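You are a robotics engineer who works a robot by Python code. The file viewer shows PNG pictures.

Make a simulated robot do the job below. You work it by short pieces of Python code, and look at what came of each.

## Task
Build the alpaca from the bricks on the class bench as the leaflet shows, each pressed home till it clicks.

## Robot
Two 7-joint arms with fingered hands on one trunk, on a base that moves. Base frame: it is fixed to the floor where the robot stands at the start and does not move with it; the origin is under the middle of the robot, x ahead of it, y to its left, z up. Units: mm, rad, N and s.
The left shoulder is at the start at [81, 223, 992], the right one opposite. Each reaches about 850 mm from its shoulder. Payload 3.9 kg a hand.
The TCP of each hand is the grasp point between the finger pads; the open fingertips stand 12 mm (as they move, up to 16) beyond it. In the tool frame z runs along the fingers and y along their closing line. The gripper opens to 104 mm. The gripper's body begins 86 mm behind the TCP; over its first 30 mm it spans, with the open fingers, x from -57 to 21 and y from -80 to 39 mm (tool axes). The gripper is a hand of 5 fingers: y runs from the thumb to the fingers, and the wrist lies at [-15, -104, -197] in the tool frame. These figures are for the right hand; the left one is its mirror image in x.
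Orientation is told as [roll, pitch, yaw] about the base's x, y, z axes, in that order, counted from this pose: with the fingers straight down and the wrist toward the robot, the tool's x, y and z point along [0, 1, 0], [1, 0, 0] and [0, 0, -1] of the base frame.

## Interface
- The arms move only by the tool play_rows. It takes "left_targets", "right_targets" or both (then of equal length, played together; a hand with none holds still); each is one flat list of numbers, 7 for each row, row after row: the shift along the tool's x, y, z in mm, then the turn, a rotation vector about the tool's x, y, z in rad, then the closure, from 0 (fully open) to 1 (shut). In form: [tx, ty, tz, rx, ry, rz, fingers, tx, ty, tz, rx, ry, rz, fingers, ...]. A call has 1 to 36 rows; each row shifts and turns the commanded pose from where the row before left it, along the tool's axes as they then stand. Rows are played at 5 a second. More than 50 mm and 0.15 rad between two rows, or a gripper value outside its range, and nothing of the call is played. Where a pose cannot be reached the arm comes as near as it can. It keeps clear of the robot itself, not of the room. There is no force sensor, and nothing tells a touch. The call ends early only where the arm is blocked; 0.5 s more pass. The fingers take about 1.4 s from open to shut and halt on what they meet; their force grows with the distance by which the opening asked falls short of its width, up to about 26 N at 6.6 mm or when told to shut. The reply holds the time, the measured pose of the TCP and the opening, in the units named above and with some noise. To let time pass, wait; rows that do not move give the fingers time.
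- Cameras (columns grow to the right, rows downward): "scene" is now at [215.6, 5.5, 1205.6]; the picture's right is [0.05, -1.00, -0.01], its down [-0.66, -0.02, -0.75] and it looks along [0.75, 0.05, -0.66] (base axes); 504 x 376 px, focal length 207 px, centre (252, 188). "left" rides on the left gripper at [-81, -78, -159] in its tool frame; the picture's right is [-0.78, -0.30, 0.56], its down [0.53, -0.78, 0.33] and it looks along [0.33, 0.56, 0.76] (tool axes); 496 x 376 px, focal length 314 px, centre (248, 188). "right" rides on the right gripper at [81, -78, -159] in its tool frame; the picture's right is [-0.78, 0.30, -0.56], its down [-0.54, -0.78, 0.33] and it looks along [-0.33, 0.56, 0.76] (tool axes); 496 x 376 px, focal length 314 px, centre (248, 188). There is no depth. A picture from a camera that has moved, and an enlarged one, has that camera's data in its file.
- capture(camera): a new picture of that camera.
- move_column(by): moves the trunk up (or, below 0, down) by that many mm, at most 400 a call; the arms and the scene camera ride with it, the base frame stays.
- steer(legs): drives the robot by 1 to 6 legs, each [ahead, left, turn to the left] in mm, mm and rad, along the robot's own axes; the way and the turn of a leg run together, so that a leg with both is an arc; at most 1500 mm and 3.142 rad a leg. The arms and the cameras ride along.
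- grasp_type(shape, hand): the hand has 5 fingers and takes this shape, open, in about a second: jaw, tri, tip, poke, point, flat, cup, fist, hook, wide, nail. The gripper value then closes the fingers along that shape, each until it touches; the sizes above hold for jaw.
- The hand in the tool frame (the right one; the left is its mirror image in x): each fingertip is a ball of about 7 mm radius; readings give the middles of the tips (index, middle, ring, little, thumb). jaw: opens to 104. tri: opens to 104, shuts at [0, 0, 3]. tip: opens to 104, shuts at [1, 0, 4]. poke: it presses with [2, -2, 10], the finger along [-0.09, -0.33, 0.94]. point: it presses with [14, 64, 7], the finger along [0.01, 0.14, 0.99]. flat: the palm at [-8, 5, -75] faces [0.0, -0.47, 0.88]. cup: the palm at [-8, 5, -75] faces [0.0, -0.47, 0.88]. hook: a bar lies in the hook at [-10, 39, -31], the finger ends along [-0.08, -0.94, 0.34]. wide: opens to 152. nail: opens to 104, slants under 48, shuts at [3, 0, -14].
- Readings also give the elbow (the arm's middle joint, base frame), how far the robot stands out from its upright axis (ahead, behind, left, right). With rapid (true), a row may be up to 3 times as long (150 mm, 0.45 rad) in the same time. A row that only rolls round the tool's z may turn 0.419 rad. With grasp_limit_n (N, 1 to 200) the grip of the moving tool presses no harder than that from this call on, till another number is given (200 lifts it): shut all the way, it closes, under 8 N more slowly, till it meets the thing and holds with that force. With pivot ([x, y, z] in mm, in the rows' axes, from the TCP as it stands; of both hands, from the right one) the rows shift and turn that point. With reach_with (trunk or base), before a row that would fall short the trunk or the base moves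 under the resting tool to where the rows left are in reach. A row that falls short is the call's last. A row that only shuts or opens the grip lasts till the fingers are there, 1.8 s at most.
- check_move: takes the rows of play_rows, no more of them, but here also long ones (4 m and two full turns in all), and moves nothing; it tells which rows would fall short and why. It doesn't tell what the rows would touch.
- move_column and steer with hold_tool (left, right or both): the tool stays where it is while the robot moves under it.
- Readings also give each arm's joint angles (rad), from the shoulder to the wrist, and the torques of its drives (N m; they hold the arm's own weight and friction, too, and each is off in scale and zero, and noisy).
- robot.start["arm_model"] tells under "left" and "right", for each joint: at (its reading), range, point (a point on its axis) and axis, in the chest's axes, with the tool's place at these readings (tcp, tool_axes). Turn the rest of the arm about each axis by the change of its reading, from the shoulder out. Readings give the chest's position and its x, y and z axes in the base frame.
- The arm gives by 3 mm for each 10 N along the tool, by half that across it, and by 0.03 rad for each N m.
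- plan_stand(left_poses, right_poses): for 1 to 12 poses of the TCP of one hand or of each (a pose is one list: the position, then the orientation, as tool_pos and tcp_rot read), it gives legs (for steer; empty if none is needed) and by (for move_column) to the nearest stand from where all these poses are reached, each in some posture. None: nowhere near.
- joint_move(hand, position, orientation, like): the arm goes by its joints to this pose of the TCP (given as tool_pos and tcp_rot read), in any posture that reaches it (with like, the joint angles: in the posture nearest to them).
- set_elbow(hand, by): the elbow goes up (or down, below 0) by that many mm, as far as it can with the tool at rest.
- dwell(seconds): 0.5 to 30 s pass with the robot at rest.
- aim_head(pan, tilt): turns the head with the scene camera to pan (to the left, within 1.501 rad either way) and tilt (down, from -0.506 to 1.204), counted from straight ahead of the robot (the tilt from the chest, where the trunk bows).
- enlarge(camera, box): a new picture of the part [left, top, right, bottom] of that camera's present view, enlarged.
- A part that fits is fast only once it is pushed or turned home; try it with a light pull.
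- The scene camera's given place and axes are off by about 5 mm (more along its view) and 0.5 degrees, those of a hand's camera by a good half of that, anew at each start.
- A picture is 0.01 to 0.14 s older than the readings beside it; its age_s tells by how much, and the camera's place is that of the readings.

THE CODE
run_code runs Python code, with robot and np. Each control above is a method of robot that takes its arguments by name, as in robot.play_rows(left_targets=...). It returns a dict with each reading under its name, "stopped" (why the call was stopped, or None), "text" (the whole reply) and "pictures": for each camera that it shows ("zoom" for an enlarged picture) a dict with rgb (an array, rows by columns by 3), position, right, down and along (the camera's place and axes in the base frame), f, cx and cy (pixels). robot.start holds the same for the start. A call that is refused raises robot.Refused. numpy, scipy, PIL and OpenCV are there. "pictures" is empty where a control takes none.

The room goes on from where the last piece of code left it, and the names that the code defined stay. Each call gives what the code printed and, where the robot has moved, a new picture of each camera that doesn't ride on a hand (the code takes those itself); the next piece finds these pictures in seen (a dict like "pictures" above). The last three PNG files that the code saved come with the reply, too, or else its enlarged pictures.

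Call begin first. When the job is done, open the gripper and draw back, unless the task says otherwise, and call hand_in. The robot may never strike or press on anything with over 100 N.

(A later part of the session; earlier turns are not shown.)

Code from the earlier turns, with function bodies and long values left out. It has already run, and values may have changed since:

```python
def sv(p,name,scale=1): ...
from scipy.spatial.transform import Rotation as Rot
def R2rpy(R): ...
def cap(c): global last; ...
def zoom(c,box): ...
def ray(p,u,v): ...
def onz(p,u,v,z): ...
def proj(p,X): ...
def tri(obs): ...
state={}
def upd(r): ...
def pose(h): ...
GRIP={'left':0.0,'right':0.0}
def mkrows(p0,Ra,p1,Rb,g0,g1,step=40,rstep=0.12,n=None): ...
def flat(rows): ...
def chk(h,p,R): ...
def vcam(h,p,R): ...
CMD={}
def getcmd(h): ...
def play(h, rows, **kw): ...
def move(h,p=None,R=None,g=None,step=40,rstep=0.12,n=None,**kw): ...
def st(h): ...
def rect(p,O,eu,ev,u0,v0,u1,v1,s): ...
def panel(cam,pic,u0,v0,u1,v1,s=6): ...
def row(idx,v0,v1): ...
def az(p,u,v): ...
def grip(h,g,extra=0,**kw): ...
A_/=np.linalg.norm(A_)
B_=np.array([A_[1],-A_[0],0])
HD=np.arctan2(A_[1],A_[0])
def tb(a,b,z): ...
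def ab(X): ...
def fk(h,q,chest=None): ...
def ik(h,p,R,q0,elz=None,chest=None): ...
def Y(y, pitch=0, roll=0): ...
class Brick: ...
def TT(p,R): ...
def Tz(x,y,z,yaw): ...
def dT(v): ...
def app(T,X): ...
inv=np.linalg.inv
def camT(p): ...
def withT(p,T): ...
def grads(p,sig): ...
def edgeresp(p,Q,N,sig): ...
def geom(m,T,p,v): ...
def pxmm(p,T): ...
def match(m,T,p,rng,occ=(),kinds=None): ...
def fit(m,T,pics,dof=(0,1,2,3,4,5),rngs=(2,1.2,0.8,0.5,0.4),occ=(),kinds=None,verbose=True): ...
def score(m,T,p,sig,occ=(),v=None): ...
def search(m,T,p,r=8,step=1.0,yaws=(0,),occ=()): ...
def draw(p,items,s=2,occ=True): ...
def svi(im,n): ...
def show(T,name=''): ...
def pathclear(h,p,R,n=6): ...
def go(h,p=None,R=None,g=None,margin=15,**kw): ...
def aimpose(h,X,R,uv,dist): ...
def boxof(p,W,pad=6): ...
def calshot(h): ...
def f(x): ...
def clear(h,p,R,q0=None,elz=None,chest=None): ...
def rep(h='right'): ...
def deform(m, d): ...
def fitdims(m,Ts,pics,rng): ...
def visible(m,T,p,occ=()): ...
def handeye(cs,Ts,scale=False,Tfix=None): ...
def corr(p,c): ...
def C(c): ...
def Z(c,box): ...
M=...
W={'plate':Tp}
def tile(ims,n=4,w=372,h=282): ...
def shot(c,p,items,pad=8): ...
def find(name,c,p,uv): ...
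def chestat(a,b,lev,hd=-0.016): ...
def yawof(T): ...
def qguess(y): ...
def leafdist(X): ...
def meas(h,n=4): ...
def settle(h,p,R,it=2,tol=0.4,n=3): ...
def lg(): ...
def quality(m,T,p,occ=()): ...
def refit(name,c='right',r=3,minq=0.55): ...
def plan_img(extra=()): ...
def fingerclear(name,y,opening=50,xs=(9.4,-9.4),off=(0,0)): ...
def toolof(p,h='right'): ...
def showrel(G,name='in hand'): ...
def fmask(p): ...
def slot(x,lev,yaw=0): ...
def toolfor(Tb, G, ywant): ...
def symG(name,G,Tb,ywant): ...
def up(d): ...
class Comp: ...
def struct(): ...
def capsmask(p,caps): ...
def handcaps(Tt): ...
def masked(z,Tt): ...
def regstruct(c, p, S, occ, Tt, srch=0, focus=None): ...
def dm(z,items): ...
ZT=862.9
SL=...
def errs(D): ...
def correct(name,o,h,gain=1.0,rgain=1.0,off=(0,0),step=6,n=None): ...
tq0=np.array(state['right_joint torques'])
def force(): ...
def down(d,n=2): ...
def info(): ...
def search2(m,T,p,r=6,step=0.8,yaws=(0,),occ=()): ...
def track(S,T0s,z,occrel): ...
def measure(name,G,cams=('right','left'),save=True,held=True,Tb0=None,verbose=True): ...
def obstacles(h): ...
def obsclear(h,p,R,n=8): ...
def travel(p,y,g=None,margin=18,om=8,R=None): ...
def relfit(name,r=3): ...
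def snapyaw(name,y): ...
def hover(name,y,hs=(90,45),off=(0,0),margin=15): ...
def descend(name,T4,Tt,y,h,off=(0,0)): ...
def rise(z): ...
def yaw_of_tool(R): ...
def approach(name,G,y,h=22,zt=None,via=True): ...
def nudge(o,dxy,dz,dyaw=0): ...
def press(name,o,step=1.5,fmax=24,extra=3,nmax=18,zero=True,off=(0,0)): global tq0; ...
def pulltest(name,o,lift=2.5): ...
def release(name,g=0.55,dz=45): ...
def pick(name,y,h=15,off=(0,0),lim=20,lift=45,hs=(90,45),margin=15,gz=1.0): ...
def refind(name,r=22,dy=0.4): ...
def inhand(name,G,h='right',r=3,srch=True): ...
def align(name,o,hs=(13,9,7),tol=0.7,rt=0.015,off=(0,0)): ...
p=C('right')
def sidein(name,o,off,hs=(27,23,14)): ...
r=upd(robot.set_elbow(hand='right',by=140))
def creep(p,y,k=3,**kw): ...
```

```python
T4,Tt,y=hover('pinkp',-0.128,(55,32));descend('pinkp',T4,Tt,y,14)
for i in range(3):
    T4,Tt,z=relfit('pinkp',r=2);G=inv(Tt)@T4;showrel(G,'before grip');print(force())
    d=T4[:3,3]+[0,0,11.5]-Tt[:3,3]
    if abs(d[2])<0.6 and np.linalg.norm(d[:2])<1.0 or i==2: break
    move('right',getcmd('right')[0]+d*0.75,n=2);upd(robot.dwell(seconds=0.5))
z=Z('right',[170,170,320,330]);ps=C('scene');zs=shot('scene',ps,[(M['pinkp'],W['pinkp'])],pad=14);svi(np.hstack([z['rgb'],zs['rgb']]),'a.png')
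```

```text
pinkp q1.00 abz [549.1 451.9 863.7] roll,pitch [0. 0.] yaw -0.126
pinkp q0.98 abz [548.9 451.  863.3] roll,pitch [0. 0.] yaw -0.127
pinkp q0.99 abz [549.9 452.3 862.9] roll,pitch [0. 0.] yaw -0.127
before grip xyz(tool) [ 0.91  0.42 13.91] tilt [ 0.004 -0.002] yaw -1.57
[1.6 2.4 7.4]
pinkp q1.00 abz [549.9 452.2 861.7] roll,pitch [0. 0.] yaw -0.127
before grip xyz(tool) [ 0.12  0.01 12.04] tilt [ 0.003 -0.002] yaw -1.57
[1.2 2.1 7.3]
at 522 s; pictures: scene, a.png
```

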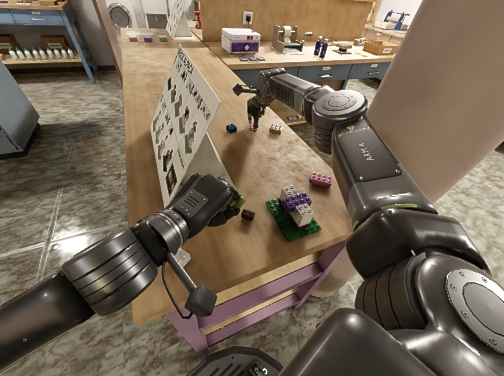

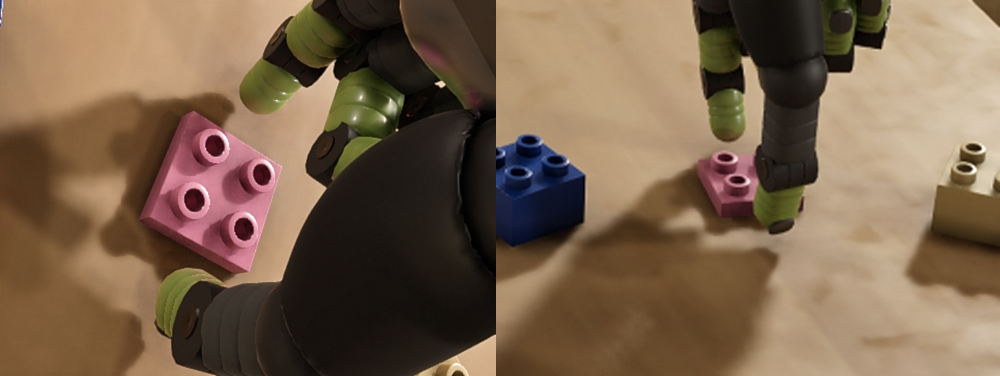

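```python
def zero():
    global tq0
    L=[]
    for i in range(3): upd(robot.dwell(seconds=0.5));L.append(state['right_joint torques'])
    tq0=np.mean(L,0)
zero()
for i in range(6):
    down(1.0);T4,Tt,z=relfit('pinkp',r=2);G=inv(Tt)@T4;F=force();print(np.round(G[:3,3],2),F,round(getcmd('right')[0][2],1),state['right_fingertips'][0],state['right_fingertips'][4])
    if F[2]<-2.0 or G[2,3]<7.5: break
z=Z('right',[170,170,320,330]);ps=C('scene');zs=shot('scene',ps,[(M['pinkp'],W['pinkp'])],pad=14);svi(np.hstack([z['rgb'],zs['rgb']]),'a.png')
```

```text
pinkp q0.98 abz [550.7 451.8 863.2] roll,pitch [0. 0.] yaw -0.127
[ 0.12 -0.07 11.28] [0.7 0.1 0. ] 876.0 [-0.6, 30.1, 3.3] [-0.1, -31.0, 3.0]
pinkp q0.98 abz [549.6 451.2 863.4] roll,pitch [0. 0.] yaw -0.126
[-0.21  0.05  9.74] [-0.2 -0.  -0. ] 875.0 [-0.6, 30.1, 3.3] [-0.1, -31.0, 3.0]
pinkp q0.98 abz [550.1 451.9 863.3] roll,pitch [0. 0.] yaw -0.127
[-0.42  0.87  8.87] [-0.   0.1  0.1] 874.0 [-0.6, 30.1, 3.3] [-0.1, -31.0, 3.0]
pinkp q0.98 abz [550.1 451.9 863.4] roll,pitch [0. 0.] yaw -0.126
[-0.45  0.92  8.79] [-0.2 -0.1  0.1] 873.0 [-0.6, 30.1, 3.3] [-0.1, -31.0, 3.0]
pinkp q0.98 abz [550.4 451.5 863.4] roll,pitch [0. 0.] yaw -0.126
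[-0.48  0.22  7.91] [-2.1 -0.9 -0.7] 872.0 [-0.6, 30.1, 3.3] [-0.8, -31.8, 2.7]
pinkp q0.98 abz [550.4 451.4 863.3] roll,pitch [0. 0.] yaw -0.124
[-0.56  0.21  7.78] [-1.8 -1.  -2.3] 871.0 [-0.6, 30.1, 3.3] [0.1, -31.3, 2.8]
at 531 s; pictures: scene, a.png
```

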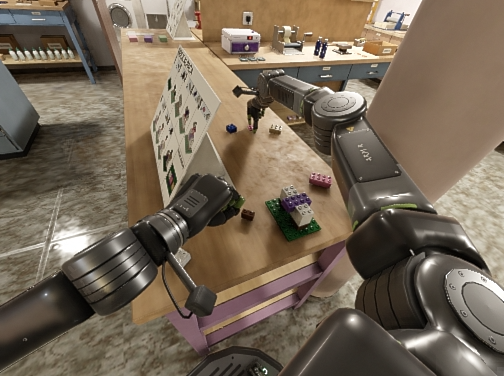

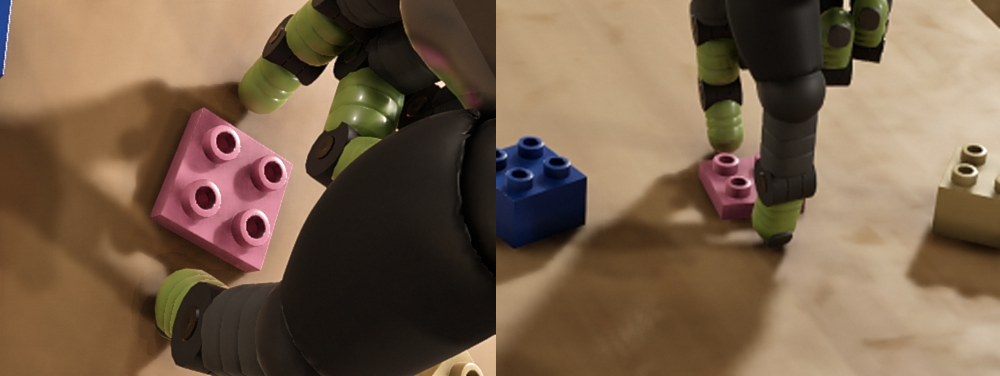

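```python
down(-2.0);T4,Tt,z=relfit('pinkp',r=2);G=inv(Tt)@T4;showrel(G);print(force())
grip('right',1.0,grasp_limit_n=7);upd(robot.dwell(seconds=1.0));print(state['right_opening'],state['right_fingertips'])
G,z1,T=inhand('pinkp',G);i1=draw(z1,[(M['pinkp'],T)],1)
move('right',getcmd('right')[0]+[0,0,8],step=3);upd(robot.dwell(seconds=0.5))
G,z,T=inhand('pinkp',G);print(state['right_opening']);show(T);svi(np.hstack([i1,draw(z,[(M['pinkp'],T)],1)]),'a.png')
```

```text
pinkp q0.98 abz [549.7 451.7 863.2] roll,pitch [0. 0.] yaw -0.126
in hand xyz(tool) [-0.66  0.48  8.69] tilt [ 0.005 -0.   ] yaw -1.569
[ 0.4  0.5 -1. ]
24.7 [[0.8, 18.3, 3.5], [-8.8, -4.4, -53.6], [-25.8, -5.7, -62.5], [-36.1, -6.6, -66.7], [-0.4, -20.3, 3.1]]
q0.98 xyz(tool) [-1.42 -0.5  11.13] tilt [-0.014 -0.008] yaw -1.565
q0.93 xyz(tool) [ 0.47 -0.31 17.72] tilt [-0.013 -0.01 ] yaw -1.536
0.3
 abz [548.3 448.6 863.1] roll,pitch [-0.015 -0.008] yaw -0.094
at 536 s; pictures: scene, a.png
```

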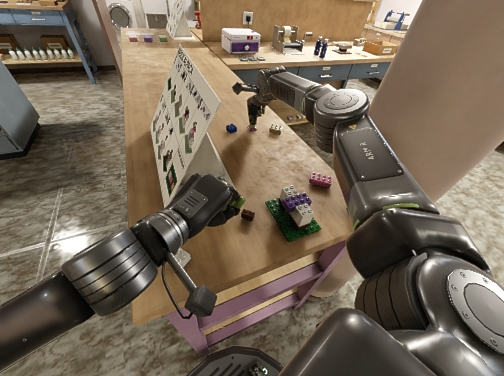

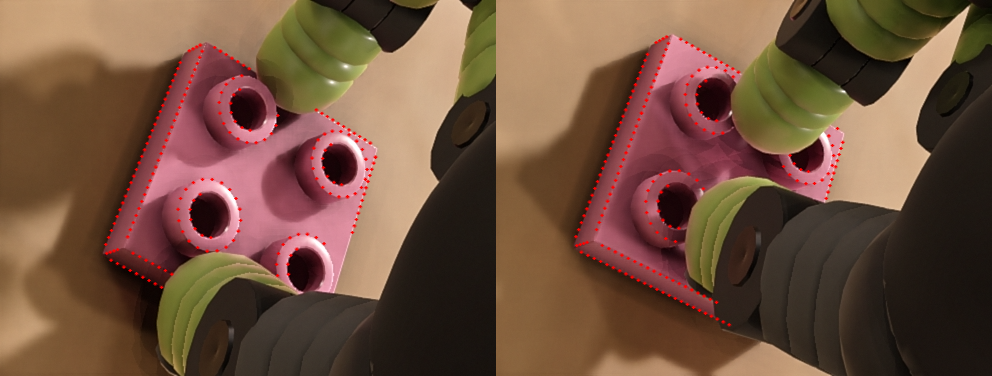

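```python
move('right',getcmd('right')[0]+[0,0,25],step=8)
upd(robot.grasp_type(shape='nail',hand='right'));GRIP['right']=0;CMD.pop('right',None)
grip('right',0.585,grasp_limit_n=5);upd(robot.dwell(seconds=0.5));print(state['right_opening'],state['right_fingertips']);rep()
W['pinkp']=Tz(T[0,3],T[1,3],ZT,HD+yawof(T))
ft=np.array(state['right_fingertips']);mid=(ft[0]+ft[4])/2;print(mid)
T4,Tt,y=hover('pinkp',-0.1,(20,),off=(-mid[0],-mid[1]));descend('pinkp',T4,Tt,y,mid[2]+14,off=(-mid[0],-mid[1]))
T4,Tt,z=relfit('pinkp',r=2);G=inv(Tt)@T4;showrel(G)
z=Z('right',[170,170,320,330]);ps=C('scene');zs=shot('scene',ps,[(M['pinkp'],W['pinkp'])],pad=14);svi(np.hstack([z['rgb'],zs['rgb']]),'a.png')
```

```text
43.9 [[0.6, 29.3, -14.2], [-8.6, -3.9, -47.2], [-24.7, -7.3, -55.6], [-36.2, -7.2, -62.2], [0.9, -29.5, -14.3]]
right tcp [549.9 448.9 904.6] rpy [-0.005  0.001 -0.129] err [0.  0.  0.1] open 43.9 elb [ 138.  431. 1116.] gap leaf/pillar 96 121 q [ 1.85  0.76 -1.98  0.53  1.77 -0.88  0.18]
[  0.75  -0.1  -14.25]
Traceback (most recent call last):
  File "code83", line 7, in <module>
    T4,Tt,y=hover('pinkp',-0.1,(20,),off=(-mid[0],-mid[1]));descend('pinkp',T4,Tt,y,mid[2]+14,off=(-mid[0],-mid[1]))
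            ~~~~~^^^^^^^^^^^^^^^^^^^^^^^^^^^^^^^^^^^^^^^^^^
  File "code55", line 86, in hover
    y=snapyaw(name,y);R=Y(y);go('right',W[name][:3,3]+[0,0,hh]+R@[off[0],off[1],0],R,step=10,rstep=0.06,margin=margin);upd(robot.dwell(seconds=0.5));T4,Tt,z=relfit(name)
                                                                                                                                                             ~~~~~~^^^^^^
  File "code55", line 79, in relfit
    if q<0.6: svi(draw(z,[(m,T4)],1),'bad.png');raise Exception(f'poor fit {name} {q}')
                                                ^^^^^^^^^^^^^^^^^^^^^^^^^^^^^^^^^^^^^^^
Exception: poor fit pinkp 0.5467128027681661
at 542 s; pictures: scene, bad.png
```

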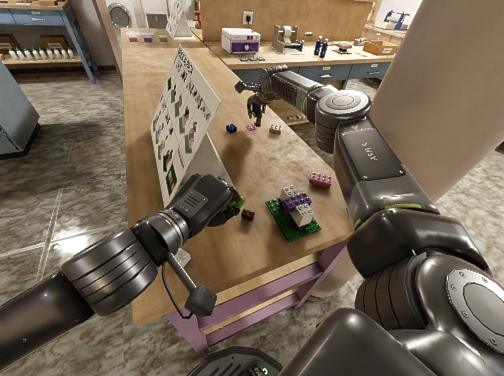

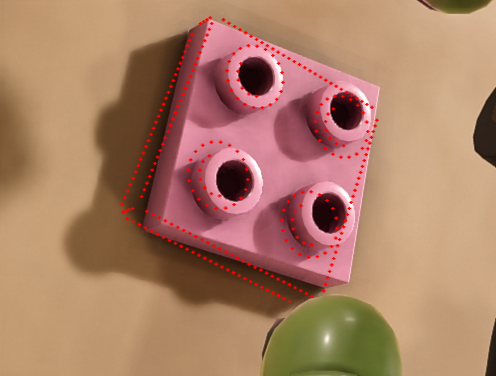

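```python
refind('pinkp',r=6,dy=0.25)
off=(-mid[0],-mid[1])
T4,Tt,y=hover('pinkp',-0.05,(14,),off=off);descend('pinkp',T4,Tt,y,mid[2]+13,off=off)
T4,Tt,z=relfit('pinkp',r=2);G=inv(Tt)@T4;showrel(G)
z=Z('right',[190,170,340,330]);ps=C('scene');zs=shot('scene',ps,[(M['pinkp'],W['pinkp'])],pad=14);svi(np.hstack([z['rgb'],zs['rgb']]),'a.png')
```

```text
pinkp q0.99 abz [553.7 449.1 862.9] roll,pitch [0. 0.] yaw 0.091
pinkp q0.99 abz [552.6 447.7 863.9] roll,pitch [0. 0.] yaw 0.091
pinkp q0.96 abz [553.7 449.  862.4] roll,pitch [0. 0.] yaw 0.094
in hand xyz(tool) [ 1.54  0.06 -0.5 ] tilt [-0.004 -0.004] yaw -1.569
at 546 s; pictures: scene, f.png, a.png
```

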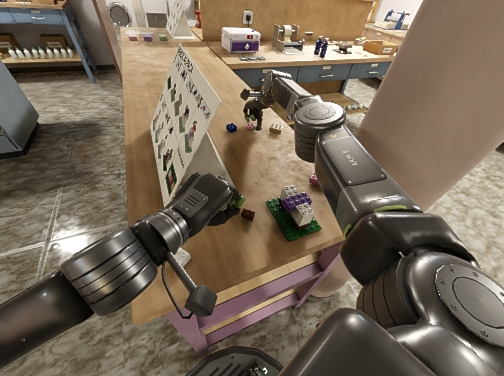

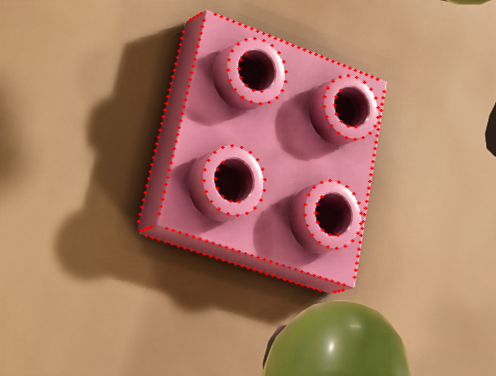

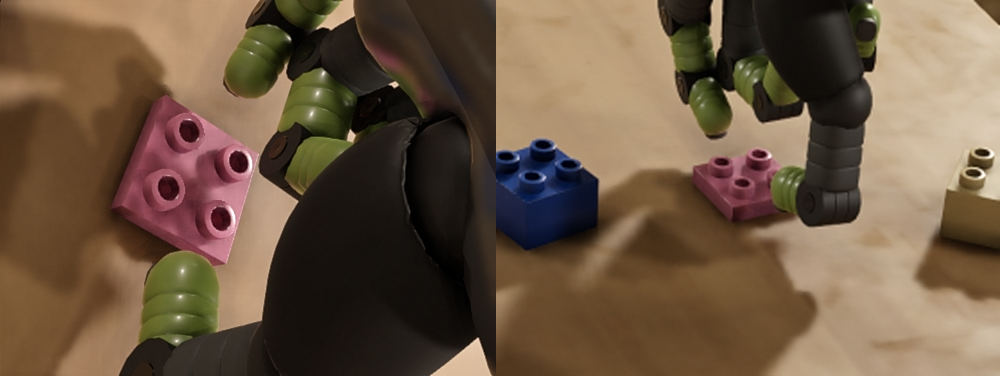

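```python
zero();move('right',getcmd('right')[0]+Y(y)@[0.5,0,0]-[0,0,2],n=2)
for i in range(9):
    down(1.0);T4,Tt,z=relfit('pinkp',r=2);G=inv(Tt)@T4;F=force();print(np.round(G[:3,3],2),F,round(getcmd('right')[0][2],1),state['right_fingertips'][0],state['right_fingertips'][4])
    if F[2]<-2.0: break
z=Z('right',[190,170,340,330]);ps=C('scene');zs=shot('scene',ps,[(M['pinkp'],W['pinkp'])],pad=14);svi(np.hstack([z['rgb'],zs['rgb']]),'a.png')
```

```text
pinkp q0.91 abz [553.  449.2 862.7] roll,pitch [0. 0.] yaw 0.094
[ 0.9   0.34 -3.59] [-0.   0.  -0.1] 859.7 [0.6, 29.3, -14.2] [0.9, -29.5, -14.3]
pinkp q0.96 abz [554.1 450.1 863.1] roll,pitch [0. 0.] yaw 0.094
[ 2.53  1.66 -3.69] [-0.3 -0.7 -0.8] 858.7 [0.6, 29.3, -14.2] [0.9, -29.5, -14.3]
pinkp q0.90 abz [554.  446.9 863.3] roll,pitch [0. 0.] yaw 0.095
[ 1.08  0.86 -4.53] [ 0.   0.1 -0.1] 857.7 [0.6, 29.3, -14.2] [0.9, -29.5, -14.3]
pinkp q0.93 abz [552.8 448.6 862.9] roll,pitch [0. 0.] yaw 0.094
[ 1.43  0.17 -5.4 ] [-0.1  0.2 -0.2] 856.7 [0.6, 29.3, -14.2] [0.9, -29.5, -14.3]
pinkp q0.93 abz [553.9 448.  862.7] roll,pitch [0. 0.] yaw 0.094
[ 1.26  0.24 -6.42] [-0.4  0.3  0. ] 855.7 [0.6, 29.3, -14.2] [0.9, -29.5, -14.3]
pinkp q0.89 abz [553.7 448.5 862.4] roll,pitch [0. 0.] yaw 0.094
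[ 1.79  0.17 -8.46] [-1.6 -0.1  0.9] 854.7 [0.6, 29.3, -14.2] [0.9, -29.5, -14.3]
pinkp q0.89 abz [553.7 448.2 862. ] roll,pitch [0. 0.] yaw 0.095
[ 1.45  0.27 -9.44] [-0.4  0.4 -0. ] 853.7 [0.6, 29.3, -14.2] [0.9, -29.5, -14.3]
pinkp q0.89 abz [553.6 448.1 862.1] roll,pitch [0. 0.] yaw 0.094
[ 1.49  0.2  -9.53] [-0.1 -0.  -0.1] 852.7 [0.6, 29.3, -14.2] [0.9, -29.5, -14.3]
pinkp q0.88 abz [553.5 448.4 862.2] roll,pitch [0. 0.] yaw 0.095
[  1.14   0.19 -10.28] [-1.6  0.3 -0.9] 851.7 [0.6, 29.3, -14.2] [0.9, -29.5, -14.3]
at 559 s; pictures: scene, a.png
```

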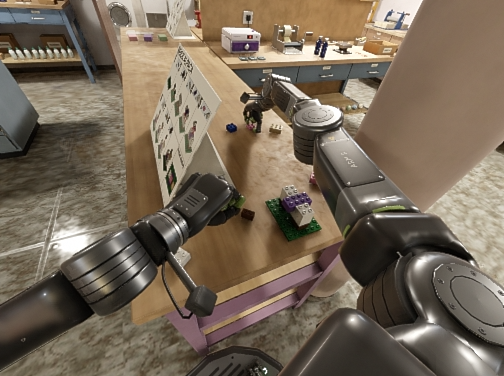

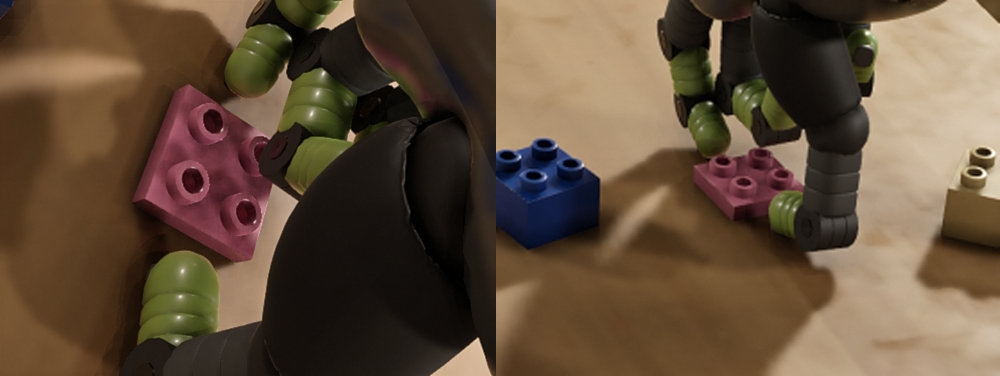

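```python
down(0.8);print(force())
grip('right',1.0,grasp_limit_n=5);upd(robot.dwell(seconds=1.0));print(state['right_opening'],state['right_fingertips'],force())
G,z1,T=inhand('pinkp',G);i1=draw(z1,[(M['pinkp'],T)],1)
move('right',getcmd('right')[0]+[0,0,12],step=4);upd(robot.dwell(seconds=0.5))
G,z,T=inhand('pinkp',G);print(state['right_opening'],state['right_fingertips']);show(T)
ps=C('scene');zs=shot('scene',ps,[(M['pinkp'],W['pinkp'])],pad=14);svi(np.hstack([i1,draw(z,[(M['pinkp'],T)],1),zs['rgb']]),'a.png')
```

```text
[-3.3 -0.4 -1.9]
26.7 [[3.2, 19.9, -14.1], [-9.9, -3.3, -57.4], [-25.2, -5.8, -62.6], [-36.6, -6.9, -68.1], [1.9, -22.2, -14.9]] [-2.5 -0.8 -1.8]
q0.97 xyz(tool) [ 0.37 -0.06 -8.63] tilt [-0.016 -0.011] yaw -1.558
q0.88 xyz(tool) [ 0.27 -0.06 -7.61] tilt [-0.078 -0.026] yaw -1.555
26.2 [[3.2, 19.9, -14.1], [-8.7, -2.9, -56.7], [-24.3, -5.9, -63.9], [-37.4, -6.4, -69.0], [1.9, -22.2, -14.9]]
 abz [552.5 449.1 871.6] roll,pitch [-0.075 -0.022] yaw 0.106
at 564 s; pictures: scene, a.png
```

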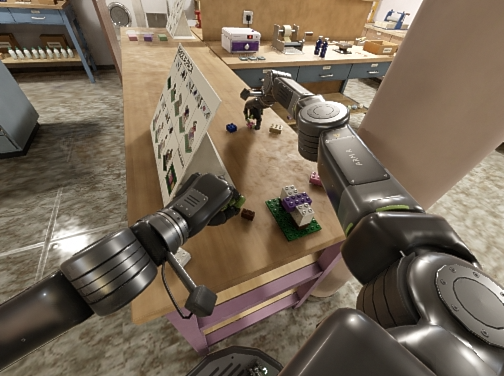

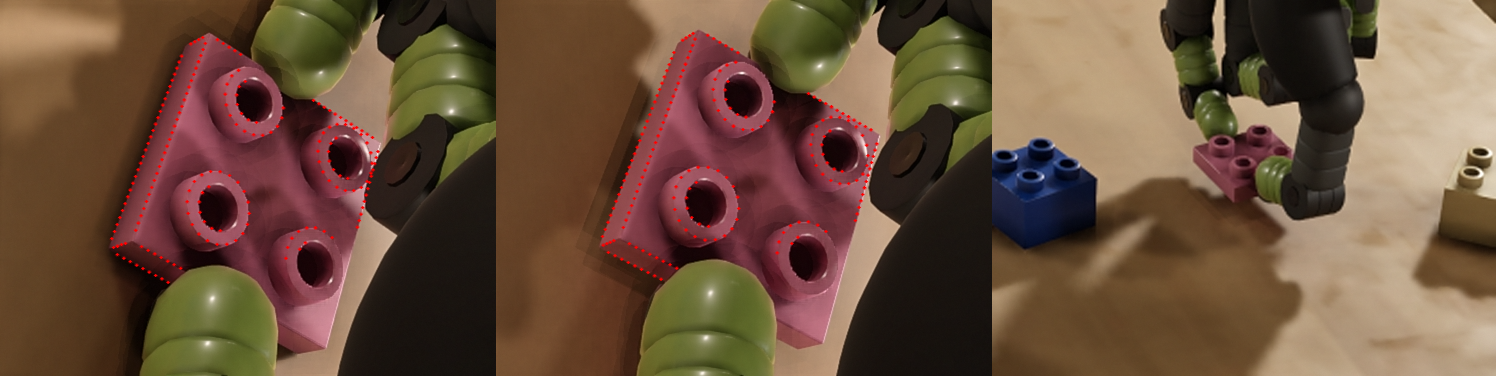

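```python
upd(robot.dwell(seconds=3));G,z,T=inhand('pinkp',G);print(state['right_opening'])
p0=getcmd('right')[0];go('right',p0-A_*60-B_*20+[0,0,8],step=8);upd(robot.dwell(seconds=0.5));G,z,T=inhand('pinkp',G);rep()
p0=getcmd('right')[0];go('right',p0-A_*70-B_*25,step=8);upd(robot.dwell(seconds=0.5));G,z,T=inhand('pinkp',G);rep();svi(draw(z,[(M['pinkp'],T)],1),'a.png')
```

```text
q0.89 xyz(tool) [ 0.29 -0.06 -7.62] tilt [-0.077 -0.028] yaw -1.555
26.2
q0.96 xyz(tool) [ 0.13 -0.16 -7.36] tilt [-0.126 -0.053] yaw -1.551
right tcp [492.7 427.5 872.7] rpy [0.001 0.004 0.091] err [-0.4  0.3  1.8] open 25.8 elb [  94.  507. 1114.] gap leaf/pillar 109 50 q [ 1.91  1.03 -2.    1.04  1.66 -0.78  0.23]
q0.92 xyz(tool) [-0.08 -0.24 -7.32] tilt [-0.133 -0.063] yaw -1.566
right tcp [423.3 403.3 872.8] rpy [0.001 0.004 0.09 ] err [0.2 1.1 1.9] open 26.0 elb [  42.  554. 1122.] gap leaf/pillar 82 22 q [ 2.04  1.22 -2.08  1.48  1.38 -0.83  0.56]
at 574 s; pictures: scene, a.png
```

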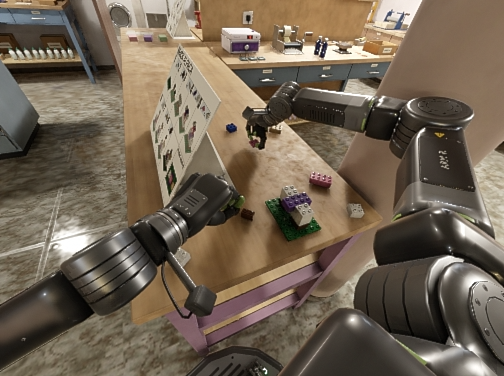

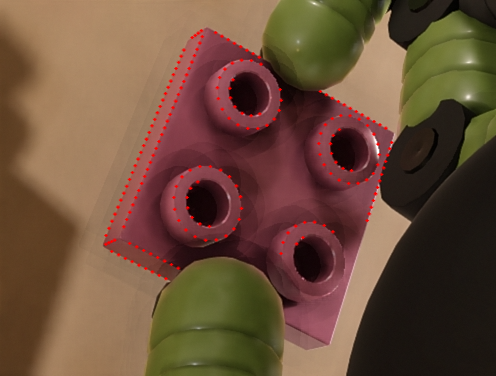

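```python
def slow(p,y,R=None,step=8,rstep=0.04):
    R=Y(y) if R is None else R
    d=obsclear('right',np.array(p,float),R)
    r=go('right',p,R,step=step,rstep=rstep,margin=16);upd(robot.dwell(seconds=0.5));rep()
    global G
    G,z,T=inhand('pinkp',G);svi(draw(z,[(M['pinkp'],T)],1),'a.png');return d
slow(tb(350,360,872),0.1)
slow(tb(285,360,880),0.2)
slow(tb(260,360,965),0.3)
```

```text
Traceback (most recent call last):
  File "code88", line 8, in <module>
    slow(tb(350,360,872),0.1)
    ~~~~^^^^^^^^^^^^^^^^^^^^^
  File "code88", line 5, in slow
    r=go('right',p,R,step=step,rstep=rstep,margin=16);upd(robot.dwell(seconds=0.5));rep()
  File "code22", line 25, in go
    if c[0]<margin or c[1]<margin: raise Exception(f'too near: leaflet,pillar,reach {c}')
                                   ^^^^^^^^^^^^^^^^^^^^^^^^^^^^^^^^^^^^^^^^^^^^^^^^^^^^^^
Exception: too near: leaflet,pillar,reach [52. 15. -0.]
at 574 s; pictures: none, as the robot has not moved
```

```python
r=upd(robot.steer(legs=[[0,0,-0.28]],hold_tool='both'));print(r['stopped'],ab([*state['robot x, y, heading'][:2],0]),state['robot x, y, heading'][2]-HD);CMD.clear();rep();rep('left')
r=upd(robot.move_column(by=40,hold_tool='both'));print(r['stopped'],state['chest position']);CMD.clear();rep();rep('left')
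upd(robot.aim_head(pan=-0.45,tilt=0.75))
G,z,T=inhand('pinkp',G);svi(draw(z,[(M['pinkp'],T)],1),'a.png')
```

```text
None [-261.7   93.6    0. ] 0.0024332063586114394
right tcp [422.8 402.  871.7] rpy [ 0.007 -0.002  0.091] err [0. 0. 0.] open 26.0 elb [  37.  523. 1130.] gap leaf/pillar 82 53 q [ 1.9   0.73 -2.    1.18  1.57 -0.75  0.44]
left tcp [126.5 209.1 967.9] rpy [ 0.1   -0.716 -1.054] err [0. 0. 0.] open 0.2 elb [  42. -249.  926.] gap leaf/pillar 65 371 q [ 1.12  0.43 -1.17  2.34  0.32 -0.99  0.77]
None [169.3, -138.2, 1127.9]
right tcp [423.8 400.7 870.7] rpy [ 0.007 -0.002  0.091] err [0. 0. 0.] open 26.0 elb [  38.  508. 1149.] gap leaf/pillar 80 66 q [ 1.76  0.67 -2.    1.08  1.59 -0.68  0.4 ]
left tcp [125.8 208.2 966.9] rpy [ 0.1   -0.716 -1.054] err [0. 0. 0.] open 0.2 elb [  13. -256.  947.] gap leaf/pillar 66 372 q [ 1.    0.46 -1.23  2.27  0.22 -0.86  0.76]
q0.97 xyz(tool) [-0.38 -0.13 -7.28] tilt [-0.157 -0.056] yaw -1.545
at 579 s; pictures: scene, a.png
```

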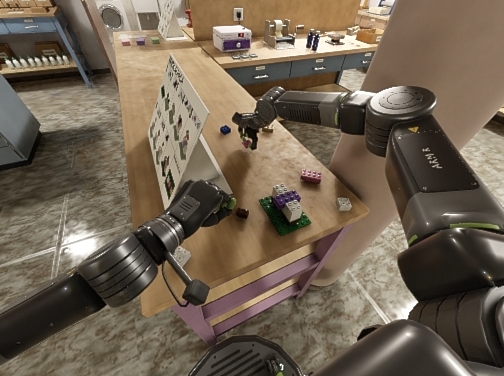

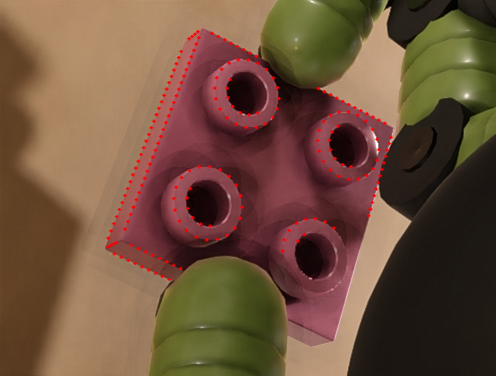

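```python
slow(tb(320,380,880),0.3)
slow(tb(270,375,945),0.8)
slow(tb(200,373,950),1.55)
```

```text
right tcp [319.1 381.6 882.8] rpy [0.001 0.004 0.296] err [-0.9  1.6  2.8] open 25.9 elb [ -25.  574. 1171.] gap leaf/pillar 84 42 q [ 1.87  0.94 -2.06  1.59  1.4  -0.67  0.48]
q0.93 xyz(tool) [-0.45 -0.09 -7.15] tilt [-0.161 -0.056] yaw -1.543
right tcp [270.4 375.2 946.3] rpy [0.  0.  0.8] err [0.4 0.2 1.3] open 25.9 elb [ -61.  596. 1169.] gap leaf/pillar 90 41 q [ 1.89  1.08 -1.86  1.64  1.89 -0.87 -0.34]
q0.93 xyz(tool) [-0.38 -0.3  -7.48] tilt [-0.185 -0.057] yaw -1.544
right tcp [199.8 372.3 950.6] rpy [0.004 0.    1.544] err [-0.2 -0.7  0.6] open 25.9 elb [ -64.  600. 1157.] gap leaf/pillar 115 34 q [ 1.89  1.1  -1.82  1.6   2.26 -1.25 -1.17]
q0.95 xyz(tool) [-0.47 -0.2  -7.29] tilt [-0.196 -0.06 ] yaw -1.539
at 592 s; pictures: scene, a.png
```

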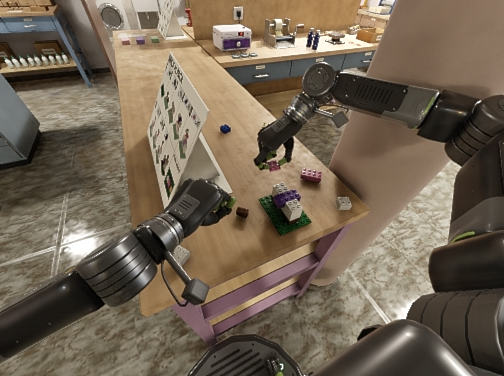

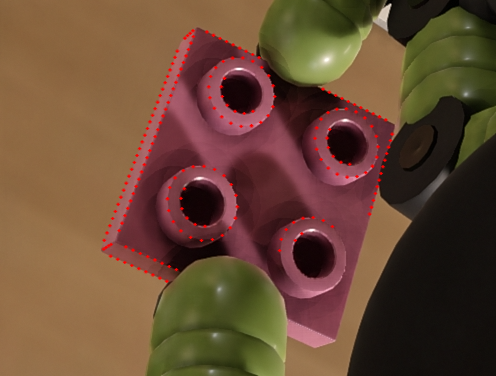

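```python
G=symG('pinkp',G,W['plate']@SL['pinkp'],1.57);Tt=up(22)@W['plate']@SL['pinkp']@inv(G);print(ab(Tt[:3,3]),R2rpy(Tt[:3,:3])-[0,0,HD],pathclear('right',Tt[:3,3],Tt[:3,:3]))
go('right',Tt[:3,3]+[0,0,8],Tt[:3,:3],step=8,rstep=0.03);go('right',Tt[:3,3],step=4);upd(robot.dwell(seconds=0.5));rep()
G,z,T=inhand('pinkp',G)
def handcaps(Tt):
    ft=np.array(state['right_fingertips']);caps=[];sh=state['right_shape']
    for f in ft[:2]:
        if f[2]>-30: k=f+[0,17,-10];caps+=[(f,k,6.5),(k,np.array([f[0],52,-45]),8),(np.array([f[0],52,-45]),np.array([f[0],35,-80]),10)]
    f=ft[4];k=f+([0,-20,-2] if sh=='nail' else [0,-8,-20]);caps+=[(f,k,7),(k,np.array([2,-36,-50]),10),(np.array([2,-36,-50]),np.array([0,-30,-90]),18),(np.array([-10,10,-80]),np.array([-15,-30,-130]),30)]
    return [(app(Tt,a),app(Tt,b),r) for a,b,r in caps]
zero();o=measure('pinkp',G)
```

```text
[116.  373.7 941.8] [0.19414879 0.0651291  1.54268589] [118.  35.  -0.]
right tcp [116.1 374.7 945.7] rpy [0.198 0.069 1.541] err [0.2 1.  3.9] open 25.5 elb [-100.  618. 1156.] gap leaf/pillar 137 46 q [ 1.92  1.21 -1.85  1.81  2.24 -1.34 -0.96]
q0.95 xyz(tool) [-0.01 -0.57 -7.6 ] tilt [ 0.072 -0.198] yaw -3.141
pinkp dxyz [-0.25 -1.01 25.35] rot [-0.006  0.007 -0.025] q [0.62, 0.81] [0.96, 0.69] G [ 0.3 -0.9 -8.2] cz 941.8 F [0.2 0.1 0.3]
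at 598 s; pictures: scene, m.png
```

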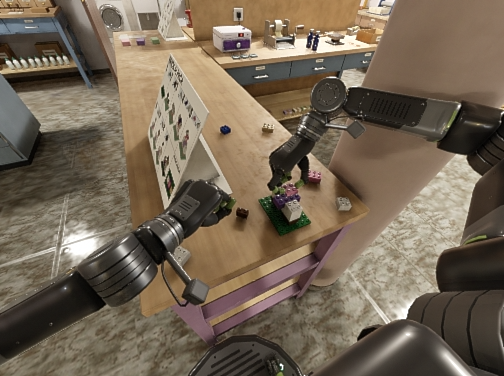

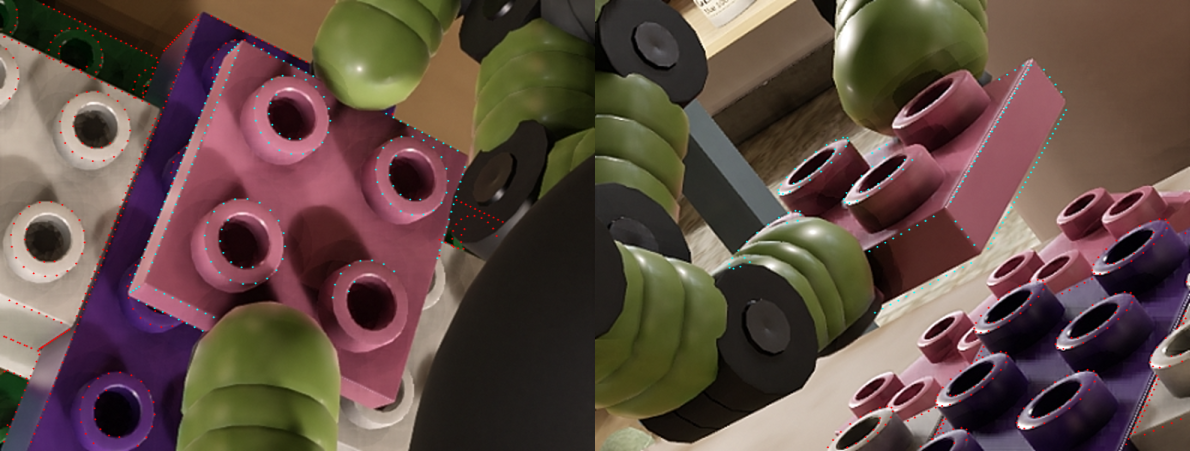

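```python
o=align('pinkp',o,hs=(15,10,7.5),tol=0.6,rt=0.02);zero()
for i in range(8):
    D=o['D'];rv=Rot.from_matrix(D[:3,:3]).as_rotvec();F=force()
    if D[2,3]<3.9 or F[2]<-2.2: break
    nudge(o,-0.55*D[:2,3],-1.0,-0.4*rv[2]);o=measure('pinkp',o['G'])
```

```text
pinkp dxyz [-0.01 -0.04 14.47] rot [ 0.004  0.004 -0.016] q [0.63, 0.81] [0.96, 0.78] G [ 0.3 -0.9 -8.1] cz 931.5 F [-0.3  0.5  0.2]
pinkp dxyz [ 0.43  0.21 10.28] rot [ 0.008 -0.002 -0.008] q [0.62, 0.81] [0.94, 0.85] G [ 0.4 -1.  -8.4] cz 927.0 F [-0.5  0.3  0.5]
pinkp dxyz [-0.05  0.33  7.54] rot [-0.009 -0.     0.001] q [0.64, 0.82] [0.96, 0.78] G [ 0.3 -1.  -8.3] cz 924.2 F [-0.8 -0.2  0.1]
pinkp dxyz [ 0.6  -0.17  6.8 ] rot [-0.011  0.001 -0.   ] q [0.65, 0.81] [0.95, 0.67] G [ 0.4 -1.1 -8.4] cz 923.2 F [-0.3  0.5 -0.1]
pinkp dxyz [-0.19  0.13  5.25] rot [-0.038 -0.009  0.042] q [0.62, 0.81] [0.96, 0.81] G [ 0.1 -0.5 -8.2] cz 922.2 F [-0.4  0.5  0.3]
pinkp dxyz [ 0.09 -0.32  4.61] rot [-0.037  0.002  0.027] q [0.62, 0.81] [0.96, 0.76] G [-0.  -0.4 -7.9] cz 921.2 F [-0.2  0.4 -0.5]
pinkp dxyz [0.11 0.02 3.73] rot [-0.039  0.004  0.006] q [0.63, 0.8] [0.97, 0.74] G [-0.1 -0.4 -7.9] cz 920.2 F [-0.1  0.8 -1.1]
at 608 s; pictures: scene, m.png
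```

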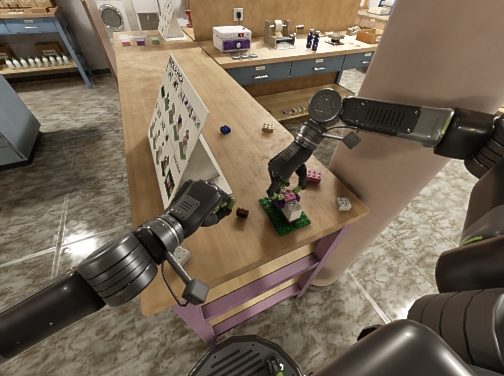

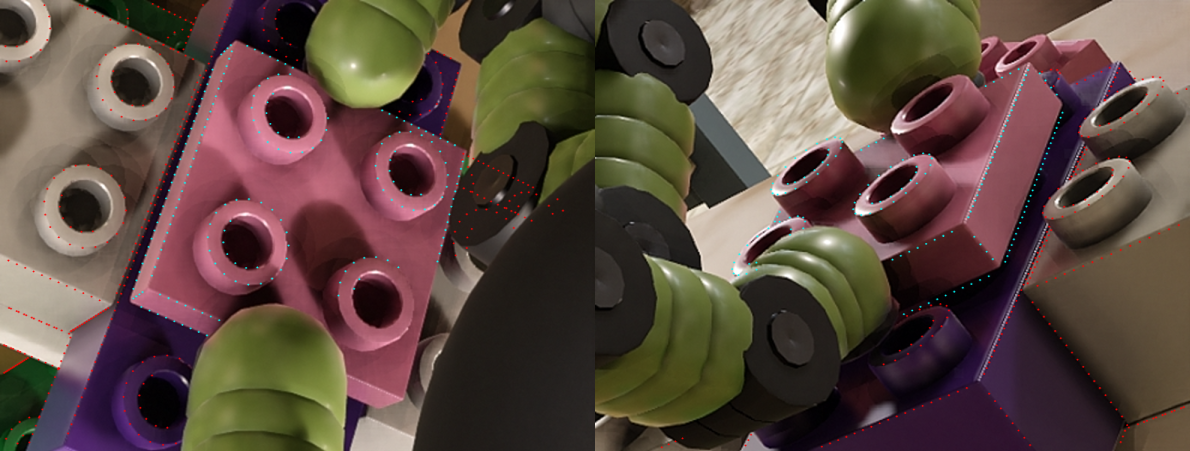

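```python
down(1.0);o=measure('pinkp',o['G'])
grip('right',0.6);upd(robot.dwell(seconds=0.5));print(state['right_opening'])
move('right',getcmd('right')[0]+[0,0,45],step=6);upd(robot.dwell(seconds=0.5))
o=measure('pinkp',None,held=False,Tb0=o['Tb'])
```

```text
pinkp dxyz [0.02 0.03 3.4 ] rot [-0.029  0.008 -0.008] q [0.63, 0.81] [0.94, 0.78] G [-0.3 -0.4 -7.8] cz 919.2 F [ 0.2 -0.1 -3.1]
42.1
pinkp dxyz [-0.02  0.08  3.49] rot [-0.007  0.004  0.   ] q [0.69, 0.81] [0.91, 0.82] G [-7.5  1.9 34.4] cz 964.2 F [ 1.4 -1.2 -1. ]
at 613 s; pictures: scene, m.png
```

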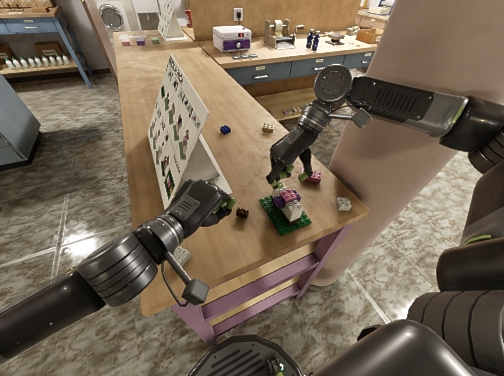

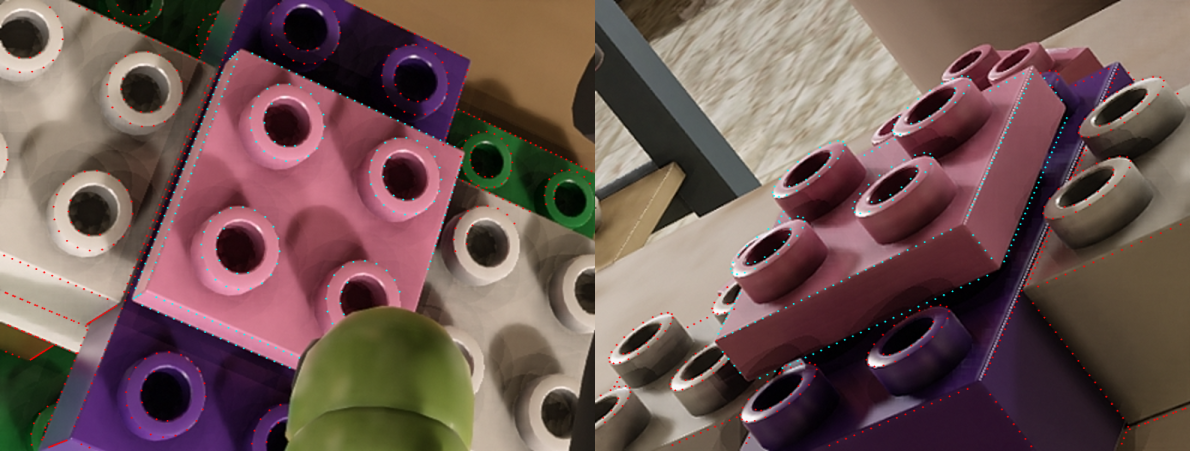

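```python
Ppk=o['Ts']@o['Tb']
rise(getcmd('right')[0][2]+25)
go('right',[Ppk[0,3],Ppk[1,3],getcmd('right')[0][2]],Y(1.57),step=10,rstep=0.05)
upd(robot.grasp_type(shape='poke',hand='right'));GRIP['right']=0;CMD.pop('right',None);upd(robot.dwell(seconds=1));print(state['right_opening'],state['right_fingertips'])
grip('right',0.0,grasp_limit_n=200);print(state['right_fingertips'])
ft=np.array(state['right_fingertips'][0])
def tipcorrect(o,tgt,gain=1.0):
    # tgt: point in the plate frame for the index tip's middle
    tip=app(inv(o['Ts'])@o['Tt'],np.array(state['right_fingertips'][0]));d=np.array(tgt)-tip;print('   tip at',np.round(tip,1));d[:2]*=gain
    move('right',getcmd('right')[0]+o['Ts'][:3,:3]@d,step=6);upd(robot.dwell(seconds=0.5))
ztop=SL['pinkp'][2,3]+3.5+6.4
o=measure('pinkp',None,held=False,Tb0=o['Tb']);tipcorrect(o,[0,0,ztop+25])
o=measure('pinkp',None,held=False,Tb0=o['Tb']);tipcorrect(o,[0,0,ztop+14],0.7)
o=measure('pinkp',None,held=False,Tb0=o['Tb']);print(np.round(app(inv(o['Ts'])@o['Tt'],np.array(state['right_fingertips'][0])),1))
pl=C('left');sv(pl,'a.png',2)
```

```text
0.0 [[2.5, 0.2, 2.5], [-8.9, -4.2, -46.5], [-24.3, -7.7, -54.9], [-37.1, -8.7, -61.9], [6.4, -4.0, -40.5]]
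[[2.5, 0.2, 2.5], [-8.9, -4.2, -46.5], [-24.3, -7.7, -54.9], [-37.1, -8.7, -61.9], [6.4, -4.0, -40.5]]
pinkp dxyz [0.03 0.11 3.48] rot [-0.007  0.001  0.002] q [0.68, 0.81] [0.94, 0.82] G [-1.4  0.7 60.6] cz 991.3 F [ 2.5 -2.5 -2.9]
   tip at [ -3.4  -0.1 125.6]
pinkp dxyz [0.03 0.13 3.48] rot [-0.006  0.001  0.002] q [0.69, 0.81] [0.91, 0.83] G [ 2.5  0.2 34.6] cz 964.6 F [ 0.7 -1.1 -1.5]
   tip at [ 0.3  0.2 99.6]
pinkp dxyz [0.03 0.15 3.5 ] rot [-0.008  0.001  0.004] q [0.7, 0.81] [0.81, 0.81] G [ 2.7  0.9 22.5] cz 952.9 F [ 0.4 -0.9 -1.8]
[ 0.4 -0.5 87.5]
at 622 s; pictures: scene, m.png, a.png
```

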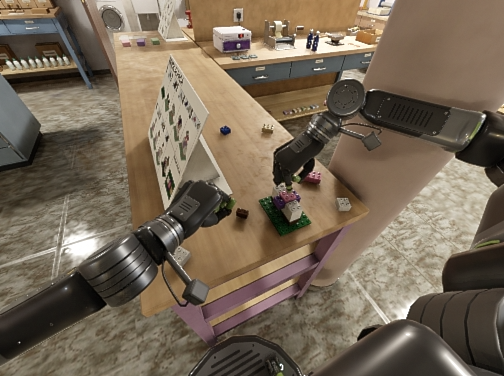

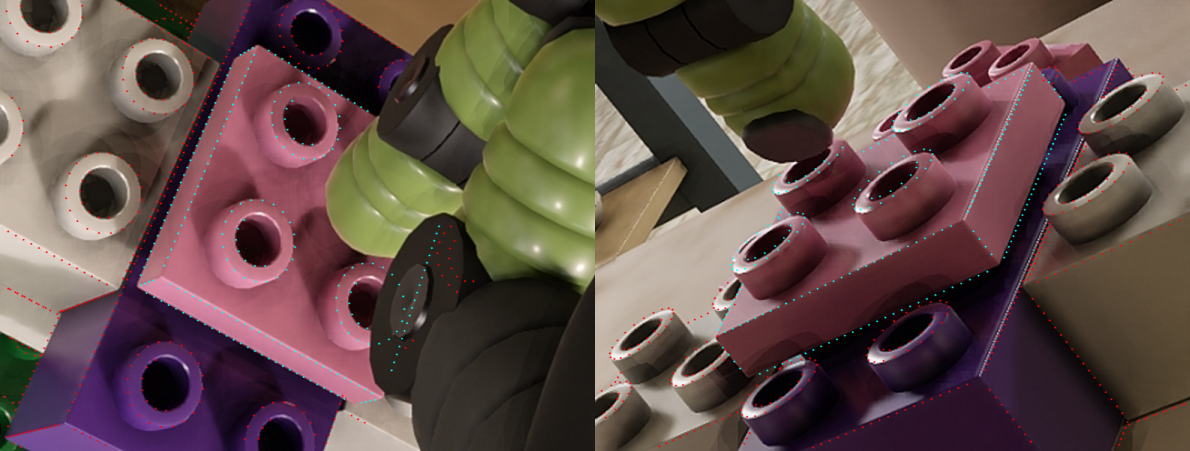

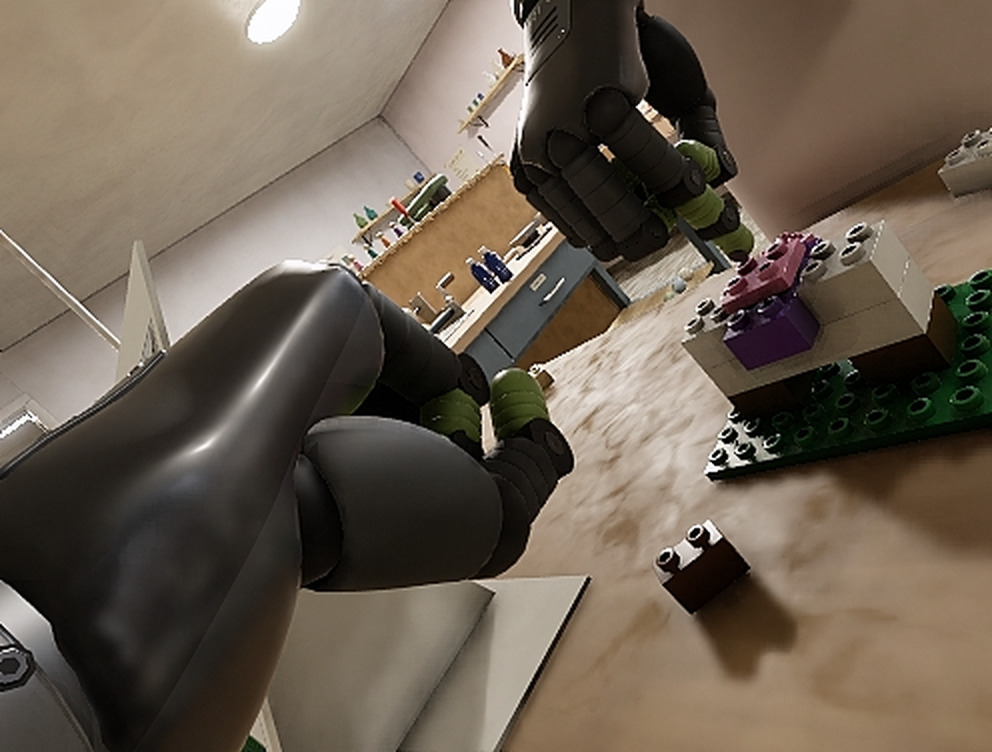

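```python
zero();down(4,n=3)
for i in range(16):
    down(1.5);o=measure('pinkp',None,held=False,Tb0=o['Tb']);print('   tip',np.round(app(inv(o['Ts'])@o['Tt'],np.array(state['right_fingertips'][0])),1))
    if o['D'][2,3]<0.4 or force()[2]<-20: break
```

```text
pinkp dxyz [0.07 0.13 3.45] rot [-0.023  0.001  0.001] q [0.7, 0.81] [0.86, 0.74] G [ 3.4 -0.3 17.7] cz 947.4 F [0.  0.1 0. ]
   tip [ 1.1  0.7 82.7]
pinkp dxyz [0.   0.06 3.65] rot [-0.018 -0.001  0.002] q [0.72, 0.81] [0.85, 0.85] G [ 3.2  0.2 16.3] cz 945.9 F [-0.3  0.9  0.7]
   tip [ 0.8  0.2 81.4]
pinkp dxyz [0.02 0.08 3.67] rot [-0.018 -0.003  0.002] q [0.73, 0.81] [0.85, 0.87] G [ 2.3  0.  14. ] cz 944.4 F [-0.3  0.4  0.3]
   tip [-0.   0.3 79.1]
pinkp dxyz [0.01 0.05 3.71] rot [-0.02   0.008  0.001] q [0.72, 0.8] [0.86, 0.87] G [ 2.6 -0.5 12.8] cz 942.9 F [-0.9  1.   0.2]
   tip [ 0.2 -0.5 77.4]
pinkp dxyz [0.   0.06 3.64] rot [-0.019  0.002  0.002] q [0.72, 0.81] [0.85, 0.88] G [ 2.5 -0.2 12.9] cz 941.4 F [ 0.3 -0.7 -3.1]
   tip [ 0.1  0.2 77.4]
pinkp dxyz [0.12 0.02 2.41] rot [-0.141 -0.016  0.   ] q [0.73, 0.81] [0.85, 0.92] G [ 2.  -0.3 13.3] cz 939.9 F [-0.4  0.6 -3.4]
   tip [ 0.5  2.7 76.8]
pinkp dxyz [ 0.1  -0.02  2.31] rot [-0.139 -0.012 -0.001] q [0.71, 0.81] [0.87, 0.9] G [ 2.4 -2.  12.2] cz 938.4 F [-0.7  1.9 -3.3]
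   tip [ 0.1  0.3 75.6]
pinkp dxyz [0.09 0.02 2.27] rot [-0.134 -0.011  0.002] q [0.72, 0.8] [0.85, 0.88] G [ 2.4 -2.3 12. ] cz 936.9 F [-1.5  1.9 -5.6]
   tip [-0.8  0.8 76.7]
pinkp dxyz [ 0.11 -0.01  1.35] rot [-0.077 -0.008 -0.   ] q [0.73, 0.81] [0.88, 0.92] G [ 2.6 -2.  12.7] cz 935.4 F [-0.6 -0.8 -8.7]
   tip [ 0.8  0.8 75.1]
pinkp dxyz [0.11 0.02 1.27] rot [-0.07  -0.007  0.001] q [0.74, 0.81] [0.87, 0.91] G [ 2.3 -1.9 12.9] cz 933.9 F [ -1.3   0.5 -11.1]
   tip [ 0.4  3.  76.1]
pinkp dxyz [0.07 0.13 0.23] rot [ 0.007 -0.002  0.006] q [0.72, 0.8] [0.87, 0.93] G [ 2.3 -1.4 13. ] cz 932.4 F [ -2.5   0.4 -11.5]
   tip [ 0.4  0.6 73.6]
at 639 s; pictures: scene, m.png
```

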